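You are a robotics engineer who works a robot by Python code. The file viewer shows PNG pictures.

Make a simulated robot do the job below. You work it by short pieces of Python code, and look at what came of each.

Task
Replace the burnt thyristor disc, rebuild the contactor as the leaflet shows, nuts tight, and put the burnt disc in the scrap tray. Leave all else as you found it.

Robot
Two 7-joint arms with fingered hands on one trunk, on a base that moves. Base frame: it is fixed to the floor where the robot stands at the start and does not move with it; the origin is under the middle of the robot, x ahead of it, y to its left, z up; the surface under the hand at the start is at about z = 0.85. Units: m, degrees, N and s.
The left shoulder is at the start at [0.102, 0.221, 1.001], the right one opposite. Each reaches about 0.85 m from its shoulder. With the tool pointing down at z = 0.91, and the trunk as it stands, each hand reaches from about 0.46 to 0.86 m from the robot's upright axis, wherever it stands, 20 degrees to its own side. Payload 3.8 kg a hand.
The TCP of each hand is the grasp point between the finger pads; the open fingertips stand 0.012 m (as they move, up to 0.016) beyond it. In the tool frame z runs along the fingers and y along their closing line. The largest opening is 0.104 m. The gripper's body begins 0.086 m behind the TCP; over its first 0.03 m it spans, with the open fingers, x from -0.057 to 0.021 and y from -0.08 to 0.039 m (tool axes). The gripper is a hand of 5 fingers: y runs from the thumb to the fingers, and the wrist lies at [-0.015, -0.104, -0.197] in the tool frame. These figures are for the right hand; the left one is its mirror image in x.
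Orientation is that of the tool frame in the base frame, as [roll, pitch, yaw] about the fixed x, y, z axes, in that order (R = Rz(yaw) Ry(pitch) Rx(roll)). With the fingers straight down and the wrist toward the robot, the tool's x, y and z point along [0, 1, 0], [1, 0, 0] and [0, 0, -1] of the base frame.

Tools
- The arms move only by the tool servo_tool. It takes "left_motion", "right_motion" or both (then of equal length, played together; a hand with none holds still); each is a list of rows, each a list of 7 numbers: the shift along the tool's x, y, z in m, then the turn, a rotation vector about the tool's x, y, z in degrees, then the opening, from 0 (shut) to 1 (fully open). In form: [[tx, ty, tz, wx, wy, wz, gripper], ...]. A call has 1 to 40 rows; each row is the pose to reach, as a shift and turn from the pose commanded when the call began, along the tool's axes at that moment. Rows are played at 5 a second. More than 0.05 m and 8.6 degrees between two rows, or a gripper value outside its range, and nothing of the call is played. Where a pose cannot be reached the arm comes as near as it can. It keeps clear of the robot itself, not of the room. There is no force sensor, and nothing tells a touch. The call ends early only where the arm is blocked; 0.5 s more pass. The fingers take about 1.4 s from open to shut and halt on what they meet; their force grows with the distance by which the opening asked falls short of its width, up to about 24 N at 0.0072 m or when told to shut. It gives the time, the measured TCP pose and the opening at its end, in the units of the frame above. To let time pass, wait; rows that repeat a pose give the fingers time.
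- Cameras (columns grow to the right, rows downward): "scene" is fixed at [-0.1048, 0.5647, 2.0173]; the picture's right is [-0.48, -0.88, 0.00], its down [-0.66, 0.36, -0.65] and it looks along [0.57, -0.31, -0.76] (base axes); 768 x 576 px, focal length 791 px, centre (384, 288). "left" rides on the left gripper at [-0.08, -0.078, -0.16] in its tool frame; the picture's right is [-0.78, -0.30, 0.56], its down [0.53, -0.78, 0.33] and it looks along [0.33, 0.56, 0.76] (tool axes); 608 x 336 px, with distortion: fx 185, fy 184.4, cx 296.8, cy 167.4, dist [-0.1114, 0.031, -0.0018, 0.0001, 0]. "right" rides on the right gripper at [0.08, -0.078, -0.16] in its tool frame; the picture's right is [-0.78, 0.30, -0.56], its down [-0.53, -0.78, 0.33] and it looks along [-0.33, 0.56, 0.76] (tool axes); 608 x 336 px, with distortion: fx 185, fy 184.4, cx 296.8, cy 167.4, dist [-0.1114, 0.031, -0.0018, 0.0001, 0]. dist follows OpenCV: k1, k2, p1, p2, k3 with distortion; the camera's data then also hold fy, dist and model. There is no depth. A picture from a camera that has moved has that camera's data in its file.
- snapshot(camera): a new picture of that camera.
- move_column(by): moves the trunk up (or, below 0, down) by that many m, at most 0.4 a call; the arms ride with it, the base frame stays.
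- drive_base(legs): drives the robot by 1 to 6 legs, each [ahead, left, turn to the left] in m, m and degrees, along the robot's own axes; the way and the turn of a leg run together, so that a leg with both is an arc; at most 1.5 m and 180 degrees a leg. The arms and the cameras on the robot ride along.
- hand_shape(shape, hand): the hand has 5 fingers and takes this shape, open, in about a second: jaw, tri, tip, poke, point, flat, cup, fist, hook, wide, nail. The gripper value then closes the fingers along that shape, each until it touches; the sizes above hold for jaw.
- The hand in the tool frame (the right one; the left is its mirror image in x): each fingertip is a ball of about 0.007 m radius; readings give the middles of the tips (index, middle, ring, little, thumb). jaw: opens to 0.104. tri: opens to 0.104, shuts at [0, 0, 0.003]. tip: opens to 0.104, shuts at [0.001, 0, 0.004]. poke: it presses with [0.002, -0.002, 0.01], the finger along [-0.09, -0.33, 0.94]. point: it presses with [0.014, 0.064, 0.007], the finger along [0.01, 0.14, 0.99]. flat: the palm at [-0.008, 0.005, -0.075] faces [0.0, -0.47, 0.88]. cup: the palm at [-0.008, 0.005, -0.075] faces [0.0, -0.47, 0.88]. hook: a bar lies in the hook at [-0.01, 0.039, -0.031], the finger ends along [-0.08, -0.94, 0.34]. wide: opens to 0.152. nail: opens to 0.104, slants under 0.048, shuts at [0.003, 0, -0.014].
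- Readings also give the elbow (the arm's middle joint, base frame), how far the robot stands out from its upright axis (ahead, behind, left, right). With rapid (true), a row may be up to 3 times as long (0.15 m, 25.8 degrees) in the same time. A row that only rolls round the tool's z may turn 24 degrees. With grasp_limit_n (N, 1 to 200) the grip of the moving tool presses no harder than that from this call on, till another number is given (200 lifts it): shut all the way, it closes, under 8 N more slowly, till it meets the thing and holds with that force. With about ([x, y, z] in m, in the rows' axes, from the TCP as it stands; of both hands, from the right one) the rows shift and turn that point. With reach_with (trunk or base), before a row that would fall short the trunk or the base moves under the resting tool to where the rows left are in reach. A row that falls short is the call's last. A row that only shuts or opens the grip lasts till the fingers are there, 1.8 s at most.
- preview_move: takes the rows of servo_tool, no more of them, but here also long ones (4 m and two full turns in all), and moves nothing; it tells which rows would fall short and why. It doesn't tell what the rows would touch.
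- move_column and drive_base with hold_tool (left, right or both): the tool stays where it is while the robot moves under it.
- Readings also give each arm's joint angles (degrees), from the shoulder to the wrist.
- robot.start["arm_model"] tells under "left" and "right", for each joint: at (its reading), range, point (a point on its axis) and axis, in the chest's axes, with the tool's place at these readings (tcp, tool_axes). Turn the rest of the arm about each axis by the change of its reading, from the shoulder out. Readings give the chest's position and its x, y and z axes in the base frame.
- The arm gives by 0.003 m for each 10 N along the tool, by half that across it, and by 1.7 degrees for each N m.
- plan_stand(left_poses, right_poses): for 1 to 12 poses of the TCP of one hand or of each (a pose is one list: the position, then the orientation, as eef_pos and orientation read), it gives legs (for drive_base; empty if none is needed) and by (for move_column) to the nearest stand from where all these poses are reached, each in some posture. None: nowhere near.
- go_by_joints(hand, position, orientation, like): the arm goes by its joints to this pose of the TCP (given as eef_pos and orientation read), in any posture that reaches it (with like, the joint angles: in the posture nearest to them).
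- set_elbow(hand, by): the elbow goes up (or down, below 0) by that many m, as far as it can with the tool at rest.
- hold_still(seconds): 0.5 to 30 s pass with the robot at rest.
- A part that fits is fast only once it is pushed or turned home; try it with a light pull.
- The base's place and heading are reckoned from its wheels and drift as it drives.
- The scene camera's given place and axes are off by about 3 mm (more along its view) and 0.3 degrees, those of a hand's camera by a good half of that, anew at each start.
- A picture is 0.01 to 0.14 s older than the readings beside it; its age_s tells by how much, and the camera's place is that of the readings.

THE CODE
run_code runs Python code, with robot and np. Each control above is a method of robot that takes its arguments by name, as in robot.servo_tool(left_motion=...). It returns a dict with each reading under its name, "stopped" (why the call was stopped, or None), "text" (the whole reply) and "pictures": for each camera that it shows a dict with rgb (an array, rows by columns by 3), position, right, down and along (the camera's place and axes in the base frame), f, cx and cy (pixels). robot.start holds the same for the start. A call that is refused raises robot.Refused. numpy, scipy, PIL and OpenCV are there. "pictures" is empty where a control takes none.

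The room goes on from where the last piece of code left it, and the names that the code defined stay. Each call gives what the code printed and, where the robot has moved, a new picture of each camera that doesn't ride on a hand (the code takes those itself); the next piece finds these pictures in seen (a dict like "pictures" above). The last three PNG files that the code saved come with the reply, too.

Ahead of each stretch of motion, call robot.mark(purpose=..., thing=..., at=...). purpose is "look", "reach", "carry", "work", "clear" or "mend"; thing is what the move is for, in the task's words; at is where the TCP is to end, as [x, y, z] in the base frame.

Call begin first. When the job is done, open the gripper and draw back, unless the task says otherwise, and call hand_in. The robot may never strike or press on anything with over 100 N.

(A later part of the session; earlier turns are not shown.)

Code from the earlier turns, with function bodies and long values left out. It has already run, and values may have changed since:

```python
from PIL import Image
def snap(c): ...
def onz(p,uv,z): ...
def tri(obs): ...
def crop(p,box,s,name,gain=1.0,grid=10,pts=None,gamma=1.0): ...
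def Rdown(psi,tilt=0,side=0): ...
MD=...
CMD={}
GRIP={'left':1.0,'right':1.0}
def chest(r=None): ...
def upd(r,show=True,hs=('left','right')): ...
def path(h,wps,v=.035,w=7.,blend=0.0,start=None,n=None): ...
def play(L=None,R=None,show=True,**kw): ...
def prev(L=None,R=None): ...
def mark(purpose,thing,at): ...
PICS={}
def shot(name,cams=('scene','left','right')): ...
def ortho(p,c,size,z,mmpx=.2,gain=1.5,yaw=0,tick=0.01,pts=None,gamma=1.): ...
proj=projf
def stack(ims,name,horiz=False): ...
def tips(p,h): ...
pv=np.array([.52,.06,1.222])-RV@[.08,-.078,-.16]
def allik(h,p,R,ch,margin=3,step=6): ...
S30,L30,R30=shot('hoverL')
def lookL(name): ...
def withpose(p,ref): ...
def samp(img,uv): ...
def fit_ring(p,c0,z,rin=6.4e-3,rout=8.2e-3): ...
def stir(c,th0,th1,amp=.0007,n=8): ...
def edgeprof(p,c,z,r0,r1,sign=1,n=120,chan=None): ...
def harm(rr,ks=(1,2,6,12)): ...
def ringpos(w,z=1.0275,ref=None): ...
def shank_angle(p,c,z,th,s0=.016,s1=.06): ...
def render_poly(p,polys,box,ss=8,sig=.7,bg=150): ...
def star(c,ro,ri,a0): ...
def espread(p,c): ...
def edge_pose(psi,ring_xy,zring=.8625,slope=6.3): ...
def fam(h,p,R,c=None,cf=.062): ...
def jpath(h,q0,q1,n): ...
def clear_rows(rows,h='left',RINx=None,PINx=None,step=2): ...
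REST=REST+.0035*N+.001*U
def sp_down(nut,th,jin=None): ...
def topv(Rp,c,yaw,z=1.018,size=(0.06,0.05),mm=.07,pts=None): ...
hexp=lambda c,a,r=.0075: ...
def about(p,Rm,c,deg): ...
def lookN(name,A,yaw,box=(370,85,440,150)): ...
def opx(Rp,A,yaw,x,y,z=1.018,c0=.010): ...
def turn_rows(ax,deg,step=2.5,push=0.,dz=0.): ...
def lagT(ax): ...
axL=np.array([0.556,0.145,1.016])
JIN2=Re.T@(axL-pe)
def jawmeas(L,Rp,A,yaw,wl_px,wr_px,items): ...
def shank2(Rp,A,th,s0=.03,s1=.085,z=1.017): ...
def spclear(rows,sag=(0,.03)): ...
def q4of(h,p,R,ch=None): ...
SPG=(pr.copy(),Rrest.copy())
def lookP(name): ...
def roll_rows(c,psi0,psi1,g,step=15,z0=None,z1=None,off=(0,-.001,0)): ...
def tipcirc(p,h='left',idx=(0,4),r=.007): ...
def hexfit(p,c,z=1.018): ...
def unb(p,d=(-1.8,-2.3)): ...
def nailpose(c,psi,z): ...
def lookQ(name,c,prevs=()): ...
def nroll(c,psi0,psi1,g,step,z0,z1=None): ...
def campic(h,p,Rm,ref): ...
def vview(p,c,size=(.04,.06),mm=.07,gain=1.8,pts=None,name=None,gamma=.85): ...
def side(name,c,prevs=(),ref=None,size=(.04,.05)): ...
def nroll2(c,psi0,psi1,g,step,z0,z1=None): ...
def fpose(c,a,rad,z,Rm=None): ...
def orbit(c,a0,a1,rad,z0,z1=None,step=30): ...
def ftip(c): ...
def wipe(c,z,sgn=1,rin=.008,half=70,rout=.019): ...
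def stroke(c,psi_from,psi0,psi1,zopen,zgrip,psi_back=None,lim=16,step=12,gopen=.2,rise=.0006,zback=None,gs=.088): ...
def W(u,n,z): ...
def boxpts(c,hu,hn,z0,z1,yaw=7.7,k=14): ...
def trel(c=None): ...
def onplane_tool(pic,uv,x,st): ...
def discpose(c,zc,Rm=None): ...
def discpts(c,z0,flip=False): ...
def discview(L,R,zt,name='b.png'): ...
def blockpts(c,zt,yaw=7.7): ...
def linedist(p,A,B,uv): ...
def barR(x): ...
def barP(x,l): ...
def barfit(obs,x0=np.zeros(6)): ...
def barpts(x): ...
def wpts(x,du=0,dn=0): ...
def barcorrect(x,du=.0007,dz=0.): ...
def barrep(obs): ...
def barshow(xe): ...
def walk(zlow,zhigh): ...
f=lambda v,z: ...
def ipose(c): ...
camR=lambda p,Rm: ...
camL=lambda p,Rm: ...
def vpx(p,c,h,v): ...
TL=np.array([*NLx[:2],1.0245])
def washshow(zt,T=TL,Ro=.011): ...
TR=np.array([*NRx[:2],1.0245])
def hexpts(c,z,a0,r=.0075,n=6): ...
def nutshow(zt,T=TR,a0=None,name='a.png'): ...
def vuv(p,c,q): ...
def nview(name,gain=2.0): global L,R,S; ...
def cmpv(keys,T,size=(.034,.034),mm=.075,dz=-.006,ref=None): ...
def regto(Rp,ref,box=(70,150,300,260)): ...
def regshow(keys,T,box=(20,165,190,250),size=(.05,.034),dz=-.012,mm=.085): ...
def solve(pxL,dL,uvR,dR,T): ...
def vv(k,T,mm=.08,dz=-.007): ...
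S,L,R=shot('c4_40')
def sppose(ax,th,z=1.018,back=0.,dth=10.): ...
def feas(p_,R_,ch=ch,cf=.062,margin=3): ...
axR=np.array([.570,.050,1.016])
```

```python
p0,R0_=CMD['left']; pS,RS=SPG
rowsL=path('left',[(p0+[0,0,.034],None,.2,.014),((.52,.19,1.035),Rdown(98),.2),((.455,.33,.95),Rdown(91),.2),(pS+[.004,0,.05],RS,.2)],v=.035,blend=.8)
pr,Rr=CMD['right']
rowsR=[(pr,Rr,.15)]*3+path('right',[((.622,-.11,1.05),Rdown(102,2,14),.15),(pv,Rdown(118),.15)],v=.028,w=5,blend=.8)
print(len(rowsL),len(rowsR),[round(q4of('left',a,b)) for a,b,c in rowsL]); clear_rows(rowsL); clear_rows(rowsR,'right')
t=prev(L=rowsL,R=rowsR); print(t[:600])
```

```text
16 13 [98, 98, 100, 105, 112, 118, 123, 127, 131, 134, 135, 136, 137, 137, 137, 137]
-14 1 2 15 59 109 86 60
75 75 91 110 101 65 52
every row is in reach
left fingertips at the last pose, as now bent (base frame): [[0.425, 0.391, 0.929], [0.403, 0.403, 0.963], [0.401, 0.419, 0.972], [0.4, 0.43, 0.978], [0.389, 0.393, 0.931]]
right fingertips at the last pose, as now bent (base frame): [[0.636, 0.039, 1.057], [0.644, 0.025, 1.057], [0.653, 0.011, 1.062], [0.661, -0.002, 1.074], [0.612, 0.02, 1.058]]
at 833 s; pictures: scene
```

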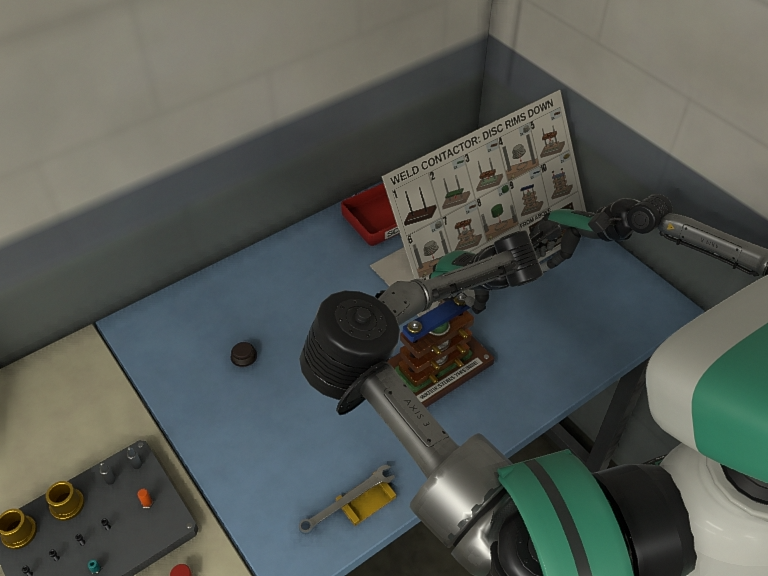

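```python
mark('reach','spanner',rowsL[-1][0])
play(L=rowsL,R=rowsR,grasp_limit_n=200)
r=robot.hand_shape(shape='jaw',hand='left'); upd(r,True,('left',)); GRIP['left']=1.0
S,L,R=shot('c4_41'); R41=R
ims=[snap('right')['rgb'].astype(float) for k in range(4)]; Ra=dict(R); Ra['rgb']=np.mean(ims,0).astype(np.uint8)
stack([topv(Ra,T,0,z=1.0185,size=(.036,.036),mm=.06,pts=hexpts(T,1.0185,0,.0075,3)) for T in (TL,TR)],'a.png',True)
stack([ortho(unb(L),(.41,.345),(.08,.22),.868,mmpx=.16,pts=[pS,pS+RS@JIN2])],'b.png',True)
print(R['position'],R30['position'])
```

```text
left t=836.8 p=[0.4053 0.3956 0.9167] o=[-179.9   -0.1   88.8] w=0.0212 q=[96, 117, -124, 138, 34, -44, 54] | err mm [-3.1  1.9  1.2] deg [0.1 0.1 0.1]
right t=836.8 p=[0.6263 0.0277 1.0621] o=[179.8   0.4 117.9] w=0.0161 q=[88, 12, -83, 67, -107, 58, -162] | err mm [-0.1  1.7  0.1] deg [-0.3 -0.4 -0.1]
left t=837.7 p=[0.4055 0.3953 0.9166] o=[-179.9   -0.2   88.8] w=0.0954 q=[96, 117, -124, 138, 34, -44, 54] | err mm [-2.9  1.6  1.1] deg [0.2 0.1 0.1]
[0.5204 0.062  1.2209] [0.5208 0.0583 1.2219]
at 838 s; pictures: scene, a.png, b.png
```

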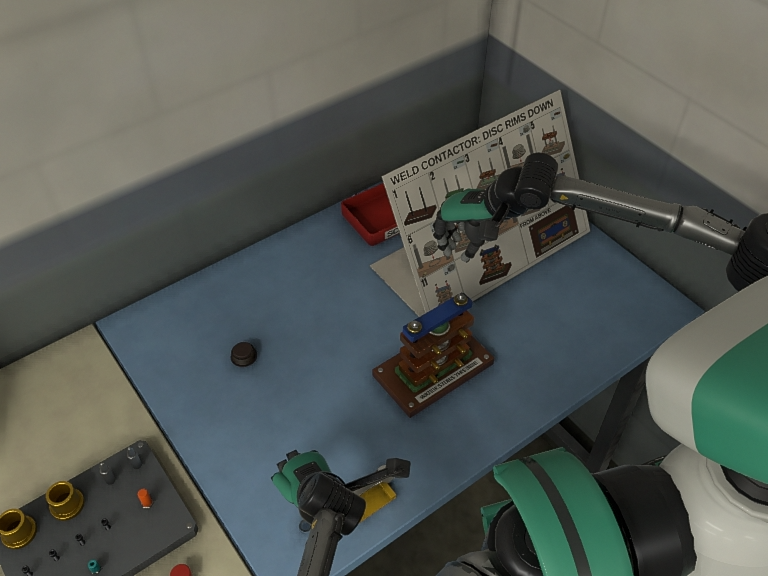

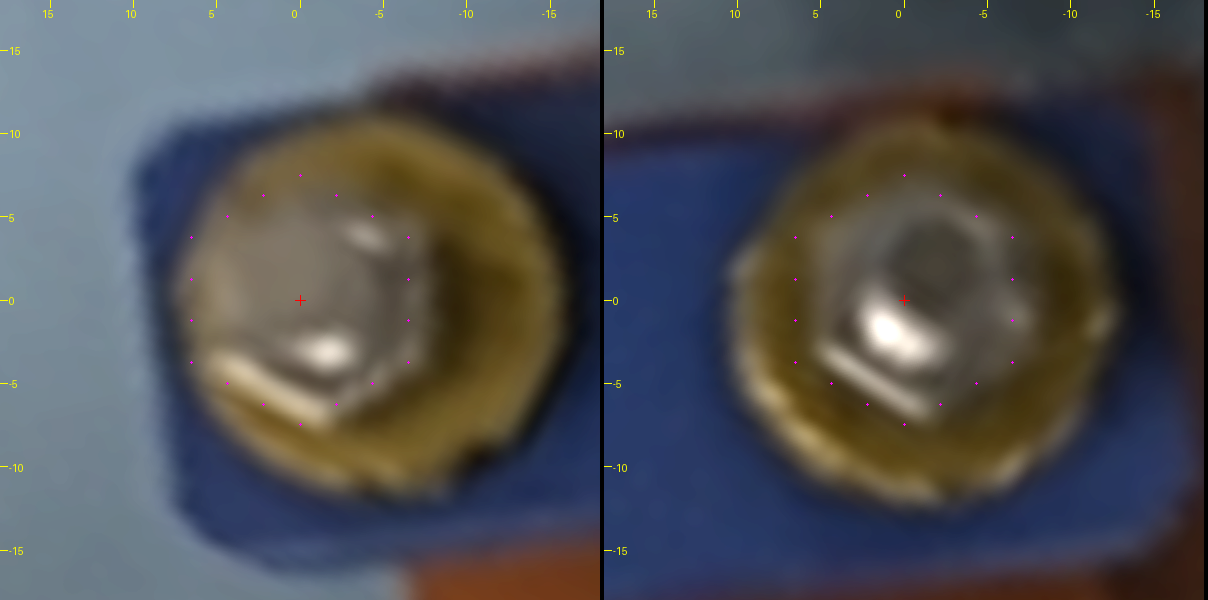

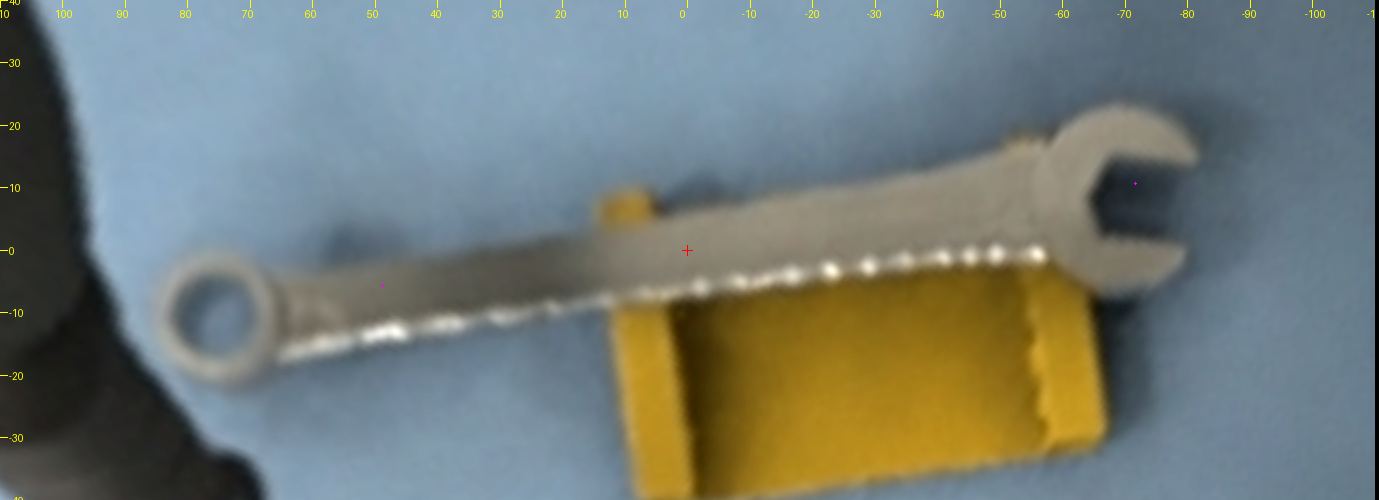

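```python
stack([topv(q,T,0,z=1.0185,size=(.03,.03),mm=.075) for T in (TL,TR) for q in (R30,Ra)],'a.png',True)
stack([crop(PICS[k,'l'],(200,90,470,290),3,None,gain=1.4) for k in ('c2_14','c4_41')],'b.png',True)
for k in ('c2_14','c2_15','c2_16'): print(k,PICS[k,'l']['state']['left_fingertips'],PICS[k,'l']['state']['left_gripper_width'])
```

```text
c2_14 [[-0.0056, 0.0121, 0.0033], [0.0109, 0.0102, 0.0021], [0.0279, 0.0097, 0.0], [0.0429, 0.0101, -0.0122], [0.0001, -0.0101, 0.0018]] 0.0104
c2_15 [[-0.0056, 0.0121, 0.0033], [0.0109, 0.0102, 0.0021], [0.0287, 0.0106, -0.0015], [0.0429, 0.0101, -0.0122], [0.0005, -0.0104, 0.0016]] 0.0105
c2_16 [[-0.0058, 0.0303, 0.0041], [0.0109, 0.0305, 0.004], [0.0265, 0.0312, 0.0004], [0.0432, 0.033, -0.0122], [-0.0009, -0.0308, 0.0027]] 0.044
at 838 s; pictures: a.png, b.png
```

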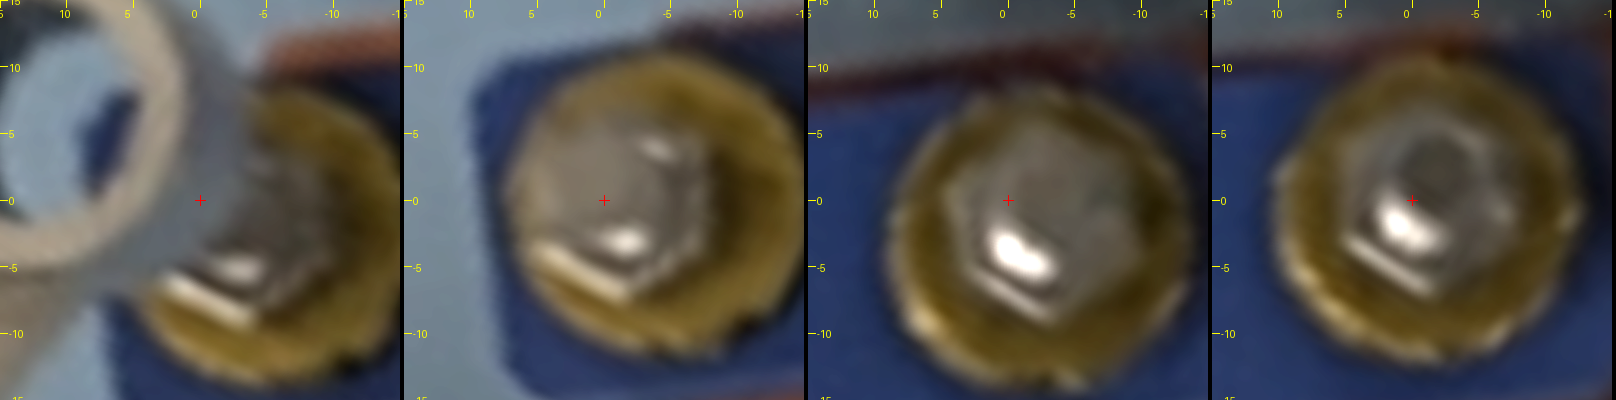

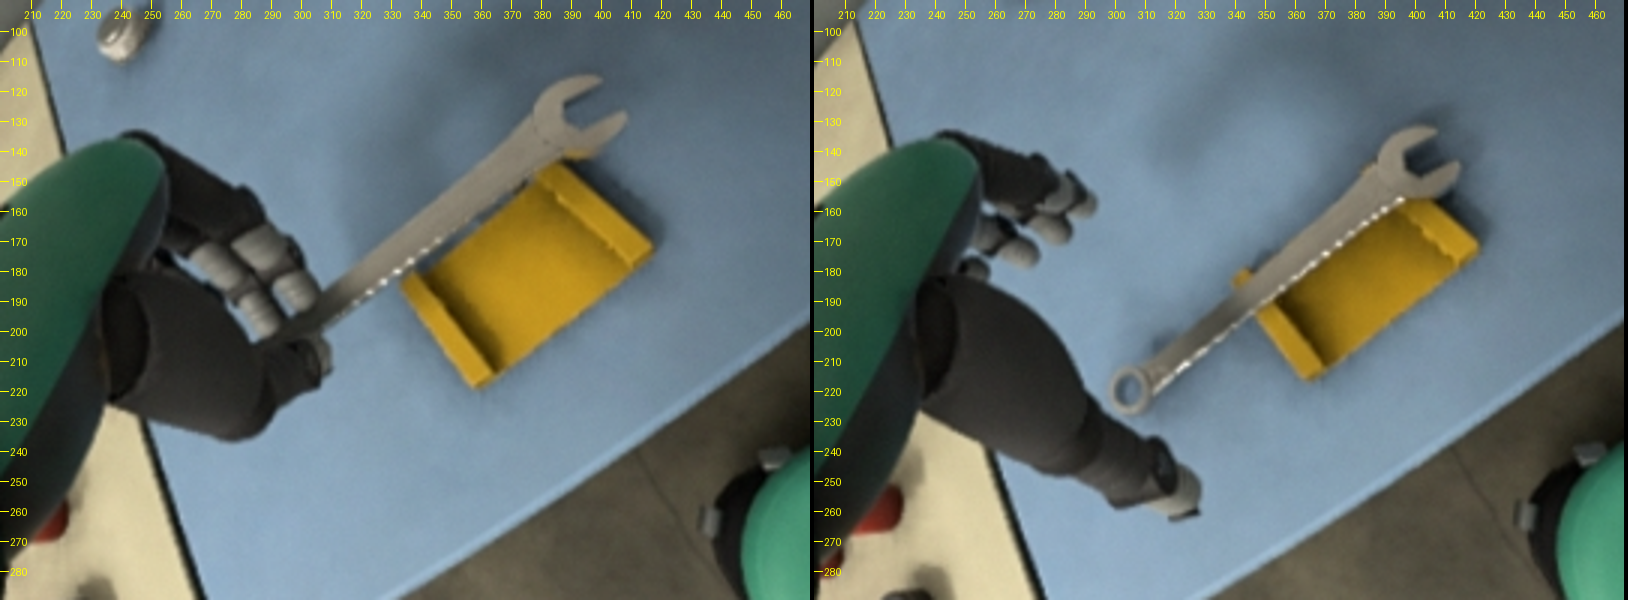

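```python
pS,RS=SPG; pS2=pS+[-.001,0,0]
rows=path('left',[(pS2+[0,0,.03],RS,.4,.012),(pS2,RS,.33,.008)],blend=.4)
t=prev(L=rows); print(t[:60],len(rows)); assert t.lower().startswith('every')
mark('reach','spanner',pS2)
play(L=rows,grasp_limit_n=200)
shot('c4_42',('left',))
r=play(L=[(pS2,RS,0.)],grasp_limit_n=200); print(r['left_fingertips'])
S,L,R=shot('c4_43')
stack([crop(PICS[k,'l'],(250,90,440,250),3,None,gain=1.4) for k in ('c4_42','c4_43','c2_15')],'a.png',True)
```

```text
every row is in reach
left fingertips at the last pose, as n 7
left t=839.8 p=[0.402  0.3944 0.8654] o=[-179.9   -0.2   88.8] w=0.0350 q=[88, 108, -129, 132, 17, -38, 72] | err mm [-1.4  0.7 -0.1] deg [0.2 0.1 0.1]
left t=841.3 p=[0.4019 0.3942 0.8657] o=[-179.9   -0.2   88.8] w=0.0087 q=[89, 108, -129, 132, 17, -38, 72] | err mm [-1.5  0.5  0.2] deg [0.2 0.1 0.1]
[[-0.0062, 0.0091, 0.0038], [0.0105, 0.0058, 0.0042], [0.0279, 0.0049, 0.0008], [0.0426, 0.0069, -0.0119], [-0.0004, -0.0182, 0.0023]]
at 841 s; pictures: scene, a.png
```

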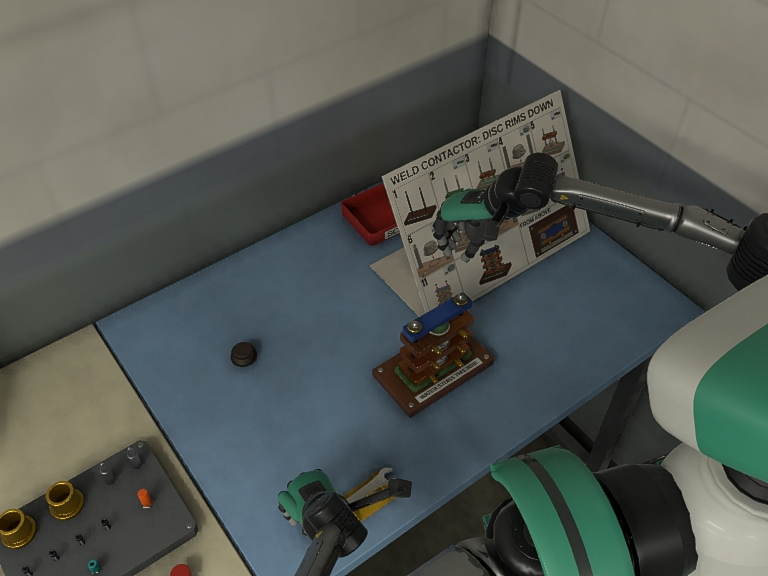

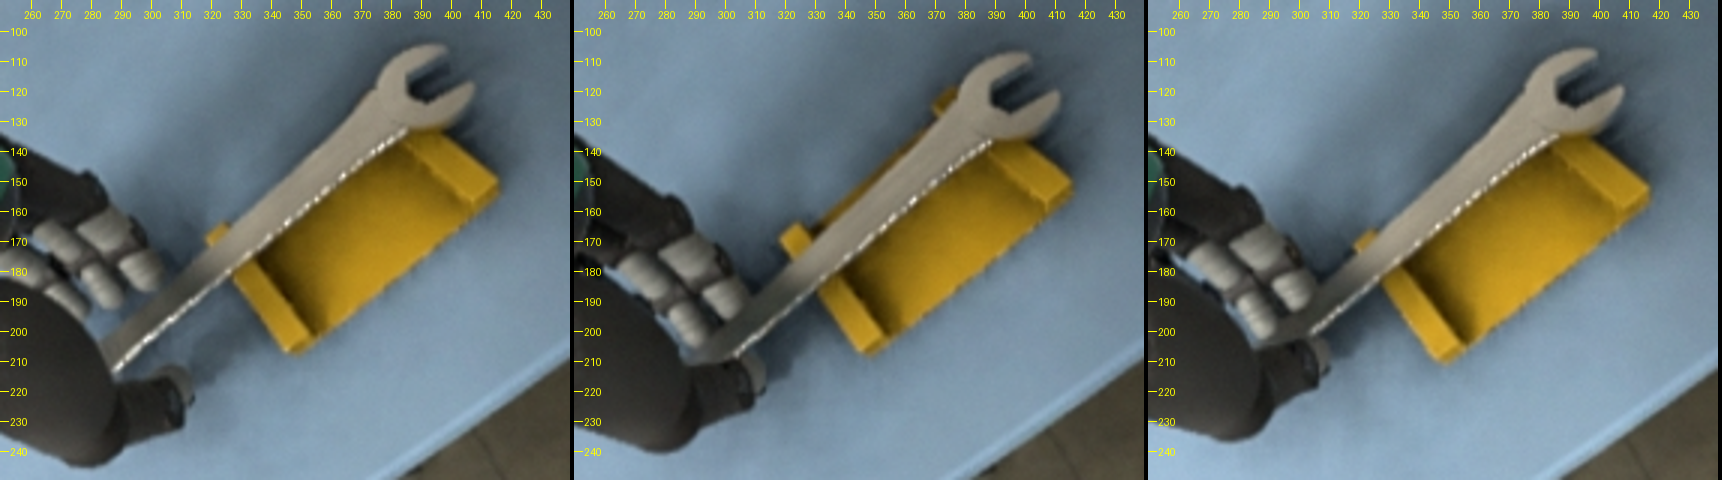

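```python
p0,R0_=CMD['left']
rows=path('left',[(p0+[.003,0,.035],None,0.)],v=.012)
mark('carry','spanner',rows[-1][0])
r=play(L=rows,grasp_limit_n=200); print(r['left_fingertips'])
S,L,R=shot('c4_44')
stack([crop(PICS[k,'l'],(250,90,440,250),3,None,gain=1.4) for k in ('c4_43','c4_44','c2_2')],'a.png',True)
for k in ('c2_1','c2_2','c2_3','c2_5','c2_8','c2_11','c2_13'): print(k,np.array(PICS[k,'l']['state']['left_fingertips'])[[0,1,2,4]].tolist(),PICS[k,'l']['state']['left_gripper_width'])
```

```text
left t=842.7 p=[0.4058 0.3946 0.9012] o=[-179.9   -0.2   88.8] w=0.0000 q=[86, 112, -120, 136, 27, -40, 64] | err mm [-0.6  0.9  0.7] deg [0.2 0.1 0.1]
[[-0.004, 0.0034, 0.0038], [0.0105, 0.0003, 0.0017], [0.0274, -0.0001, -0.0008], [0.0418, 0.0008, -0.0136], [0.001, -0.0026, 0.0004]]
c2_1 [[-0.0069, 0.0137, 0.0027], [0.01, 0.0108, 0.0032], [0.0266, 0.0113, 0.0], [-0.0022, -0.0102, 0.0024]] 0.0112
c2_2 [[-0.0069, 0.0137, 0.0027], [0.01, 0.0108, 0.0032], [0.0278, 0.0102, -0.001], [-0.0022, -0.0102, 0.0024]] 0.0109
c2_3 [[-0.0069, 0.0137, 0.0027], [0.0118, 0.0092, 0.0033], [0.0275, 0.0108, -0.0002], [0.0, -0.0102, 0.0017]] 0.01
c2_5 [[-0.0061, 0.0126, 0.0029], [0.0108, 0.0097, 0.0034], [0.0275, 0.0108, -0.0002], [0.0, -0.0102, 0.0017]] 0.0107
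c2_8 [[-0.0051, 0.0118, 0.003], [0.0113, 0.0098, 0.0019], [0.0267, 0.0101, -0.0002], [-0.0002, -0.0111, 0.0017]] 0.0101
c2_11 [[-0.0044, 0.0124, 0.0031], [0.0104, 0.0104, 0.0022], [0.028, 0.0102, 0.0001], [0.0002, -0.0102, 0.0021]] 0.0104
c2_13 [[-0.0056, 0.0121, 0.0033], [0.0111, 0.0104, 0.0031], [0.0279, 0.0099, -0.0001], [0.0001, -0.0101, 0.0018]] 0.0104
at 843 s; pictures: scene, a.png
```

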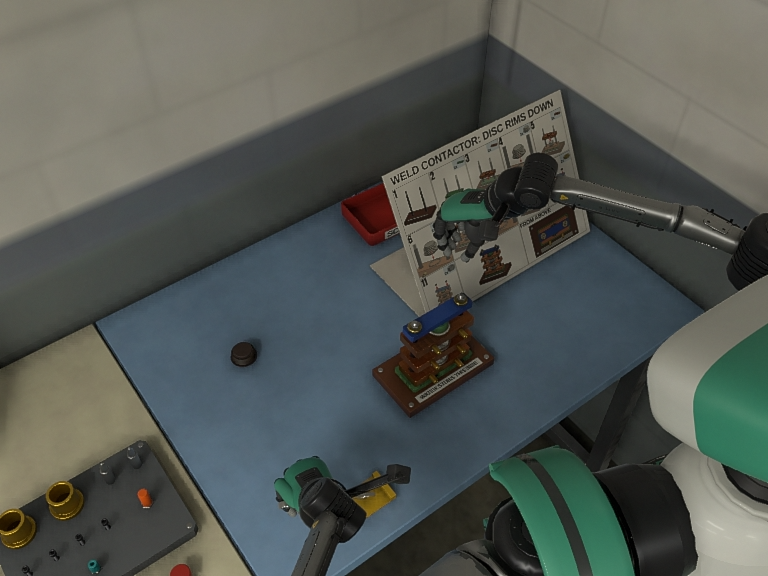

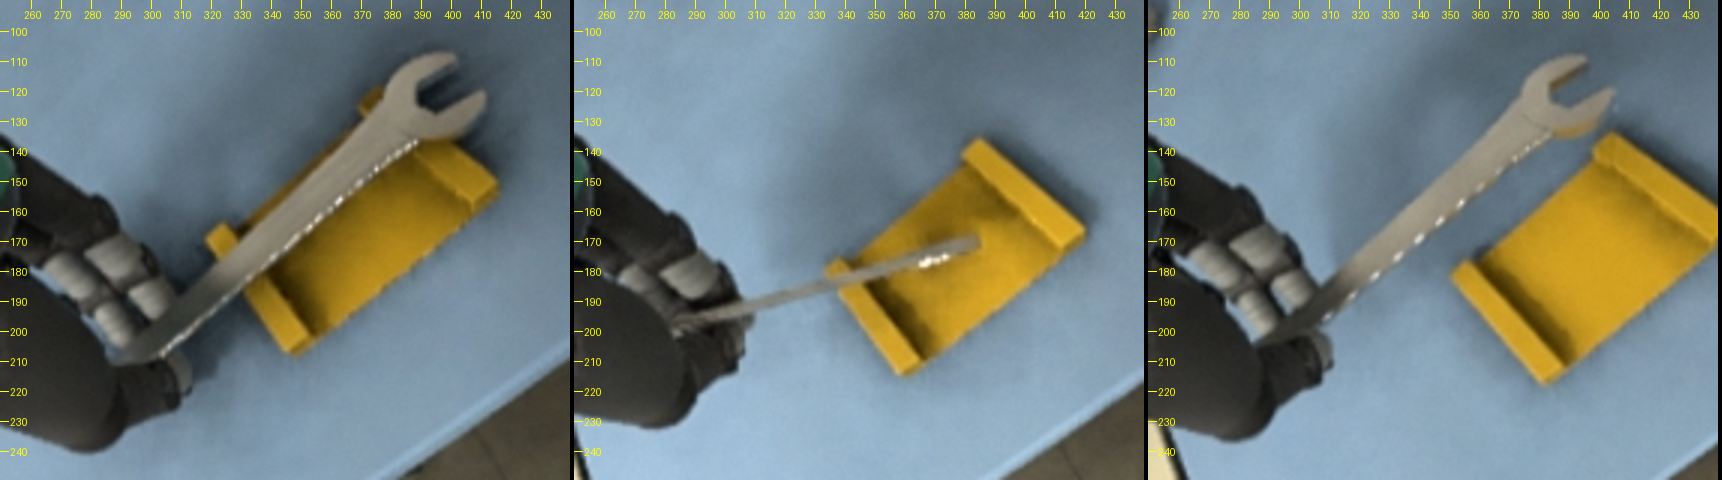

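```python
crop(L,(240,120,430,250),7,'a.png',gain=1.7)
crop(S,(255,430,425,560),8,'b.png',gain=1.6)
print(proj(unb(S,(-.5,-.9)),CMD['left'][0]), proj(R,np.array([.41,.33,.87])))
Image.fromarray(R['rgb']).resize((1216,672),Image.BICUBIC).save('c.png')
```

```text
[[319.7468 504.205 ]] [[-217.7338   90.5299]]
at 843 s; pictures: a.png, b.png, c.png
```

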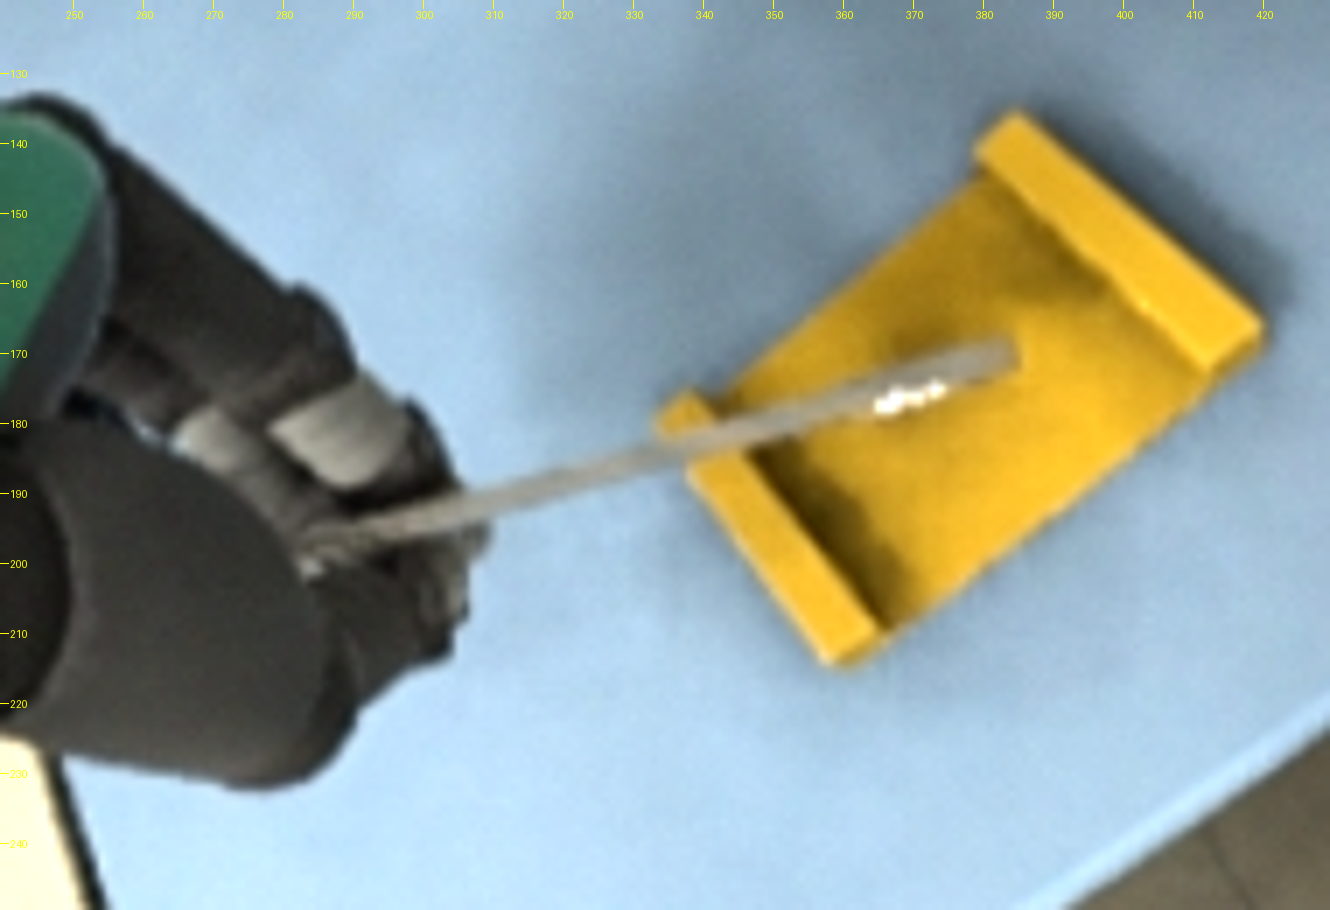

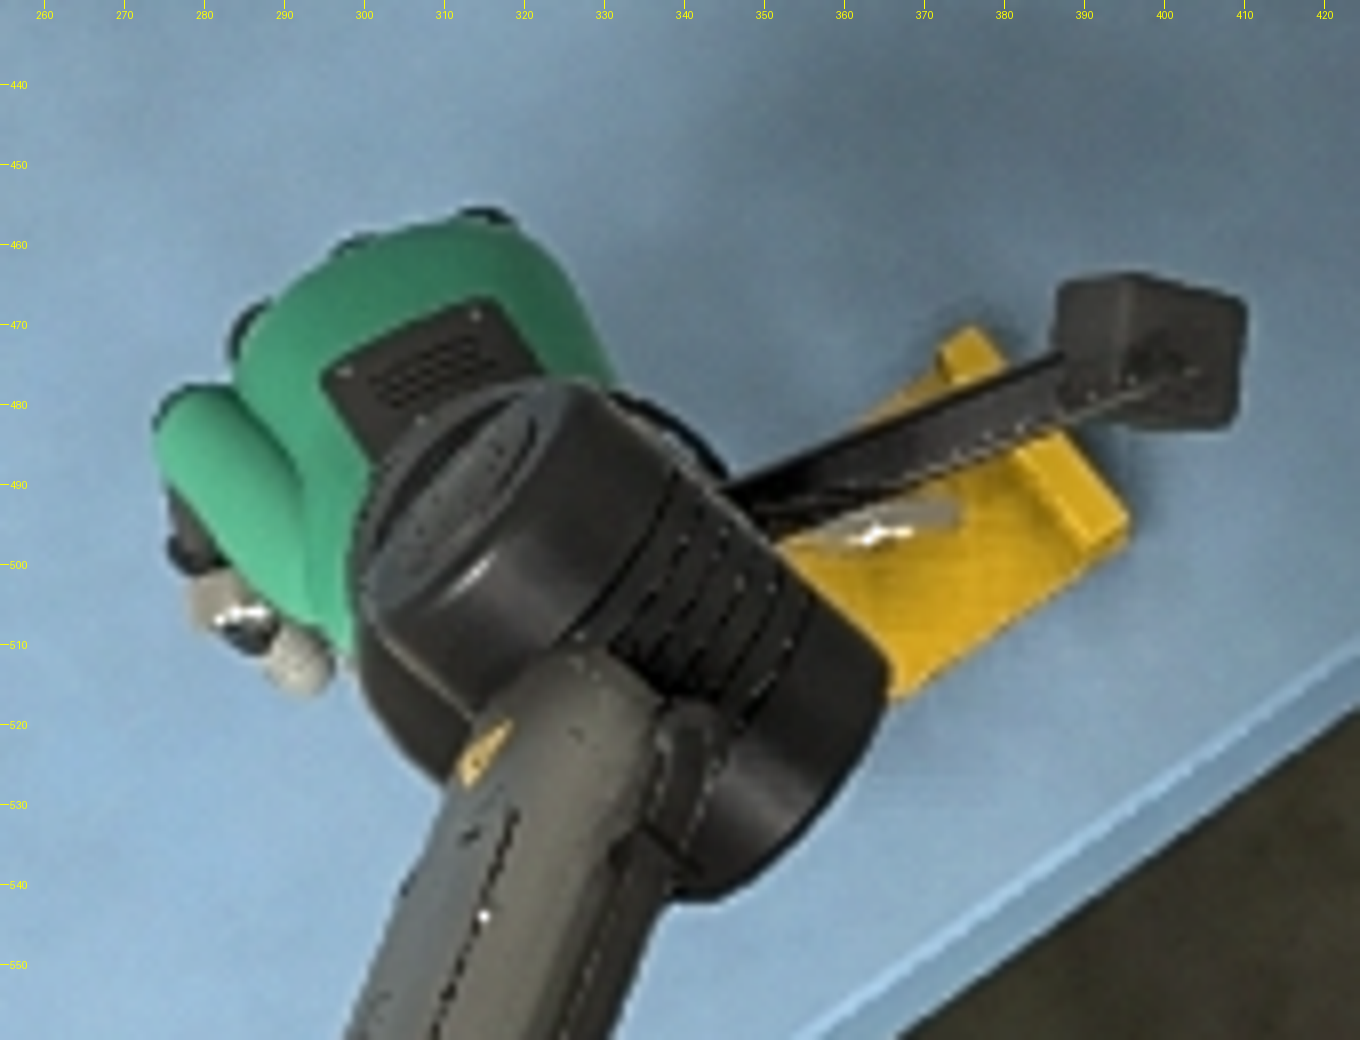

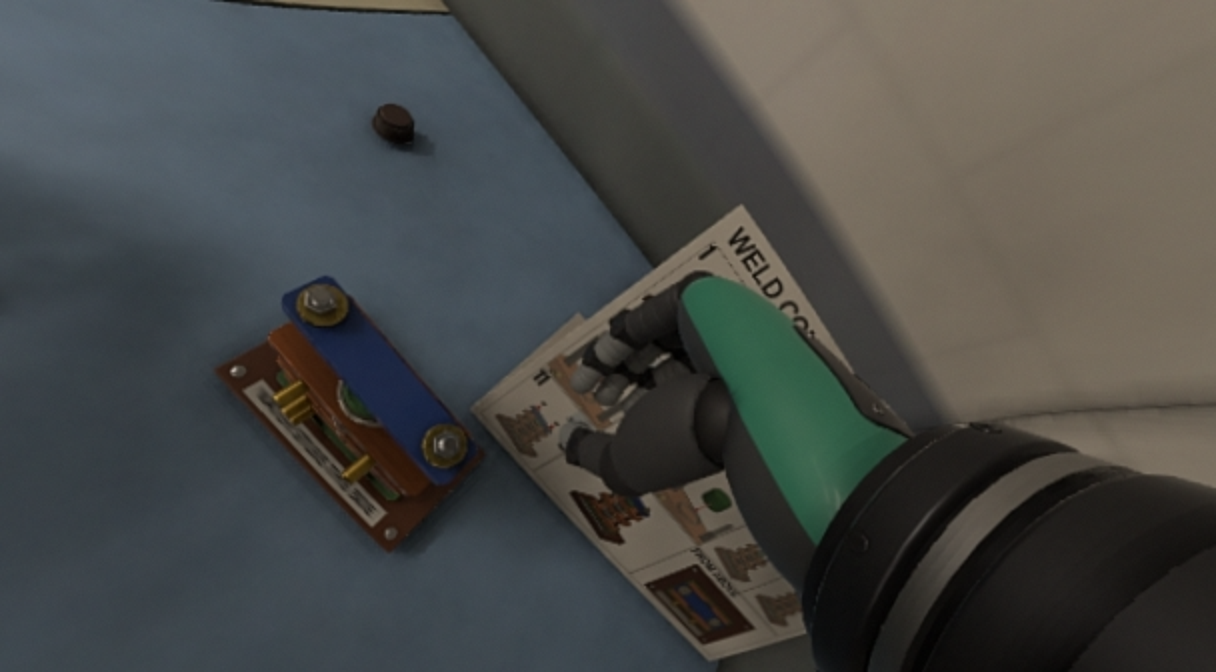

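```python
Su=unb(S,(-.5,-.9)); Lu=unb(L)
def rayd(p,uv):
    X=onz(p,np.array(uv,float),p['position'][2]-.1); X=np.array(X).reshape(3); d=X-p['position']; return d/np.linalg.norm(d)
for nm,a,b in (('tip',(384,169.7),(374,493.5)),('hl',(369.5,176),(363.5,496))):
    print(nm,tri([(Lu,a),(Su,b)]))
for nm,a,b in (('rest NE',(384.5,135.5),(376,470)),('rest SE',(420,166),(395.5,494.5))):
    print(nm,tri([(Lu,a),(Su,b)]))
n_=np.cross(rayd(Lu,(384,169.7)),rayd(Lu,(290,195.5))); n_/=np.linalg.norm(n_); print('plane normal',n_,'roll',np.degrees(np.arccos(abs(n_[2]))))
def onplane(p,uv):
    d=rayd(p,uv); s=((Lu['position']-p['position'])@n_)/(d@n_); return p['position']+s*d
print('ring',onplane(Su,(285,507)), 'tips',tips(L,'left'))
```

```text
tip (array([0.3953, 0.3076, 0.8723]), [array([0.53, 0.4 ]), array([-0.29, -0.3 ])])
hl (array([0.3996, 0.3232, 0.8698]), [array([-0.21, -0.2 ]), array([0.11, 0.15])])
rest NE (array([0.4261, 0.287 , 0.8767]), [array([ 0.02, -0.49]), array([-0.06,  0.33])])
rest SE (array([0.3859, 0.2749, 0.8522]), [array([ 1.21, -0.21]), array([-0.7 ,  0.06])])
plane normal [ 0.8955 -0.2811  0.345 ] roll 69.81640596628041
ring [0.4259 0.4418 0.9038] tips [[0.4091 0.3905 0.8974]
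 [0.4063 0.4051 0.8995]
 [0.4063 0.422  0.9021]
 [0.4075 0.4363 0.9149]
 [0.4032 0.3957 0.9008]]
at 843 s; pictures: none, as the robot has not moved
```

```python
p0,R0_=CMD['left']
pd_=np.array([.4035,.3945,.8645])
rows=path('left',[(pd_,None,0.)],v=.006)
t=prev(L=rows); assert t.lower().startswith('every')
mark('mend','spanner',pd_)
r=play(L=rows,grasp_limit_n=200); print(r['left_fingertips'])
S,L,R=shot('c4_45')
crop(L,(240,100,440,250),6,'a.png',gain=1.7)
crop(S,(255,440,425,560),7,'b.png',gain=1.6)
```

```text
left t=844.8 p=[0.4022 0.3947 0.8653] o=[-179.9   -0.2   88.8] w=0.0000 q=[84, 107, -125, 132, 17, -37, 74] | err mm [-1.3  0.2  0.8] deg [0.2 0.1 0.1]
[[-0.0073, 0.0024, 0.0035], [0.0111, 0.0002, 0.0051], [0.027, 0.0006, -0.001], [0.0425, 0.0032, -0.0133], [0.0013, -0.0009, 0.0008]]
at 845 s; pictures: scene, a.png, b.png
```

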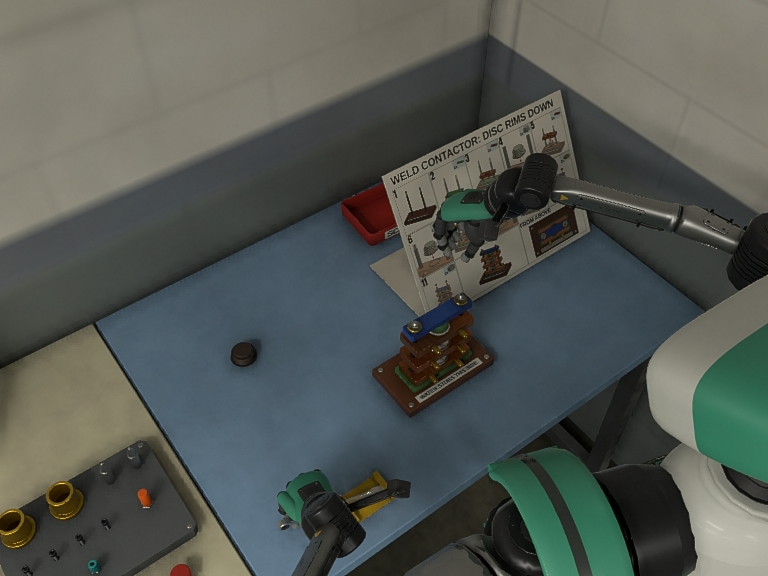

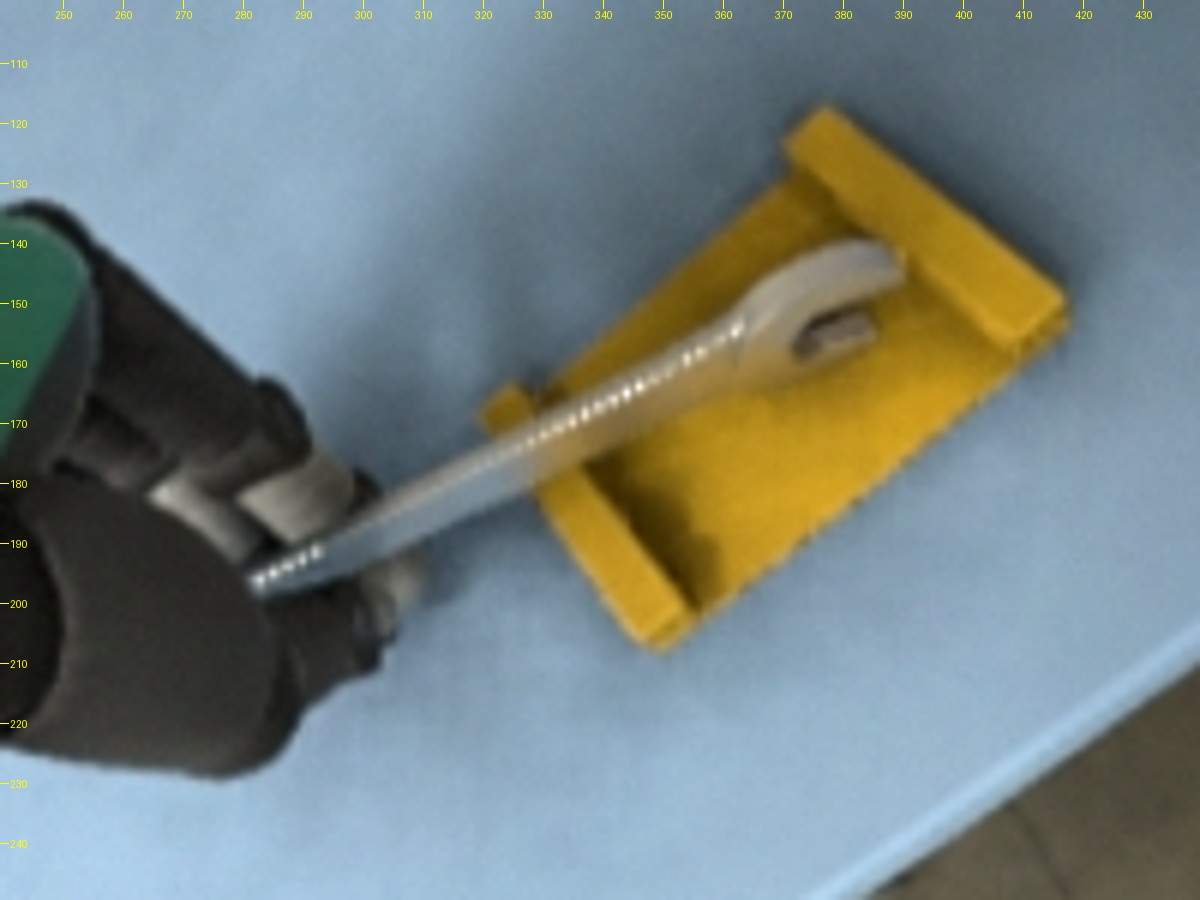

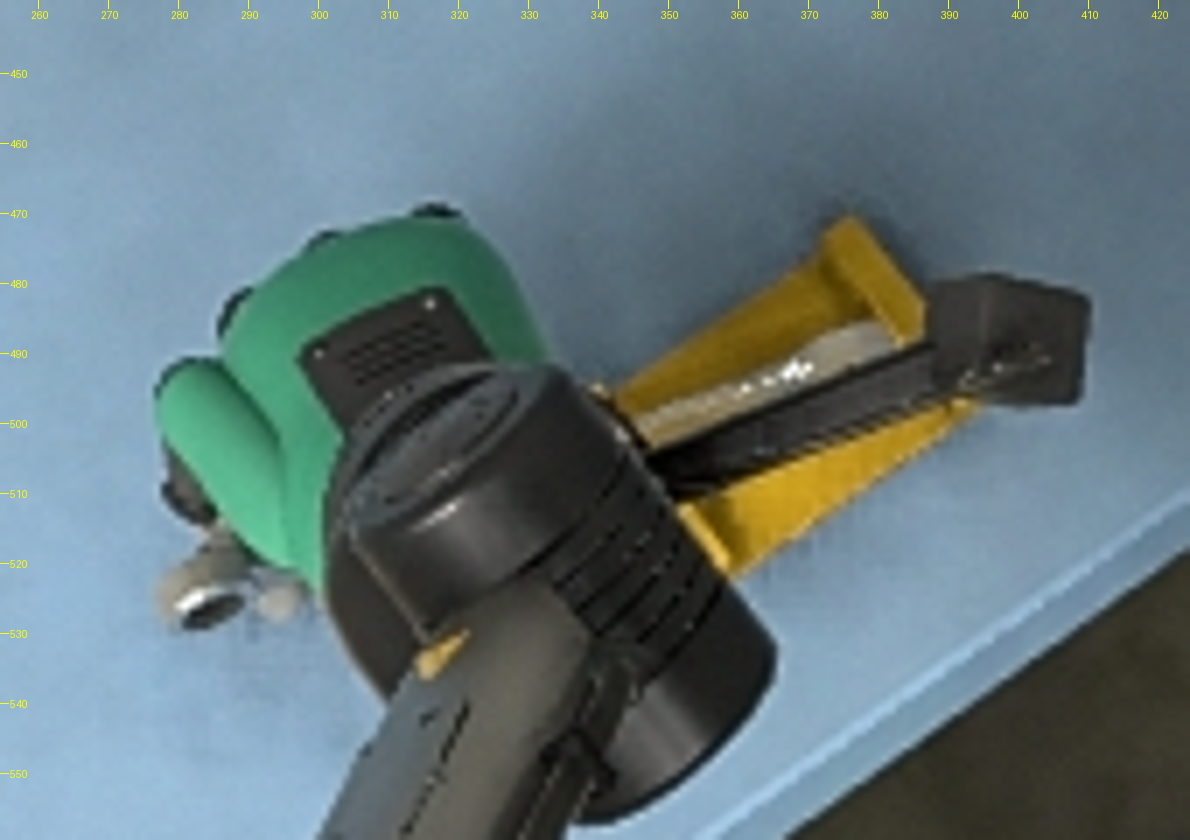

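```python
p0,R0_=CMD['left']
mark('mend','spanner',p0+[0,0,.003])
r=play(L=[(p0,R0_,.11),(p0+[0,0,.003],R0_,.11)],grasp_limit_n=12); print(r['left_fingertips'])
S,L,R=shot('c4_46')
crop(L,(240,100,440,250),6,'a.png',gain=1.7)
crop(S,(255,440,425,560),7,'b.png',gain=1.6)
```

```text
left t=846.5 p=[0.4021 0.3951 0.868 ] o=[-179.9   -0.2   88.8] w=0.0108 q=[83, 108, -124, 132, 17, -37, 73] | err mm [-1.4  0.6  0.5] deg [0.2 0.1 0.1]
[[-0.006, 0.0126, 0.0042], [0.0111, 0.013, 0.0038], [0.0274, 0.0129, 0.0001], [0.0424, 0.0144, -0.0122], [0.0004, -0.0139, 0.0033]]
at 847 s; pictures: scene, a.png, b.png
```

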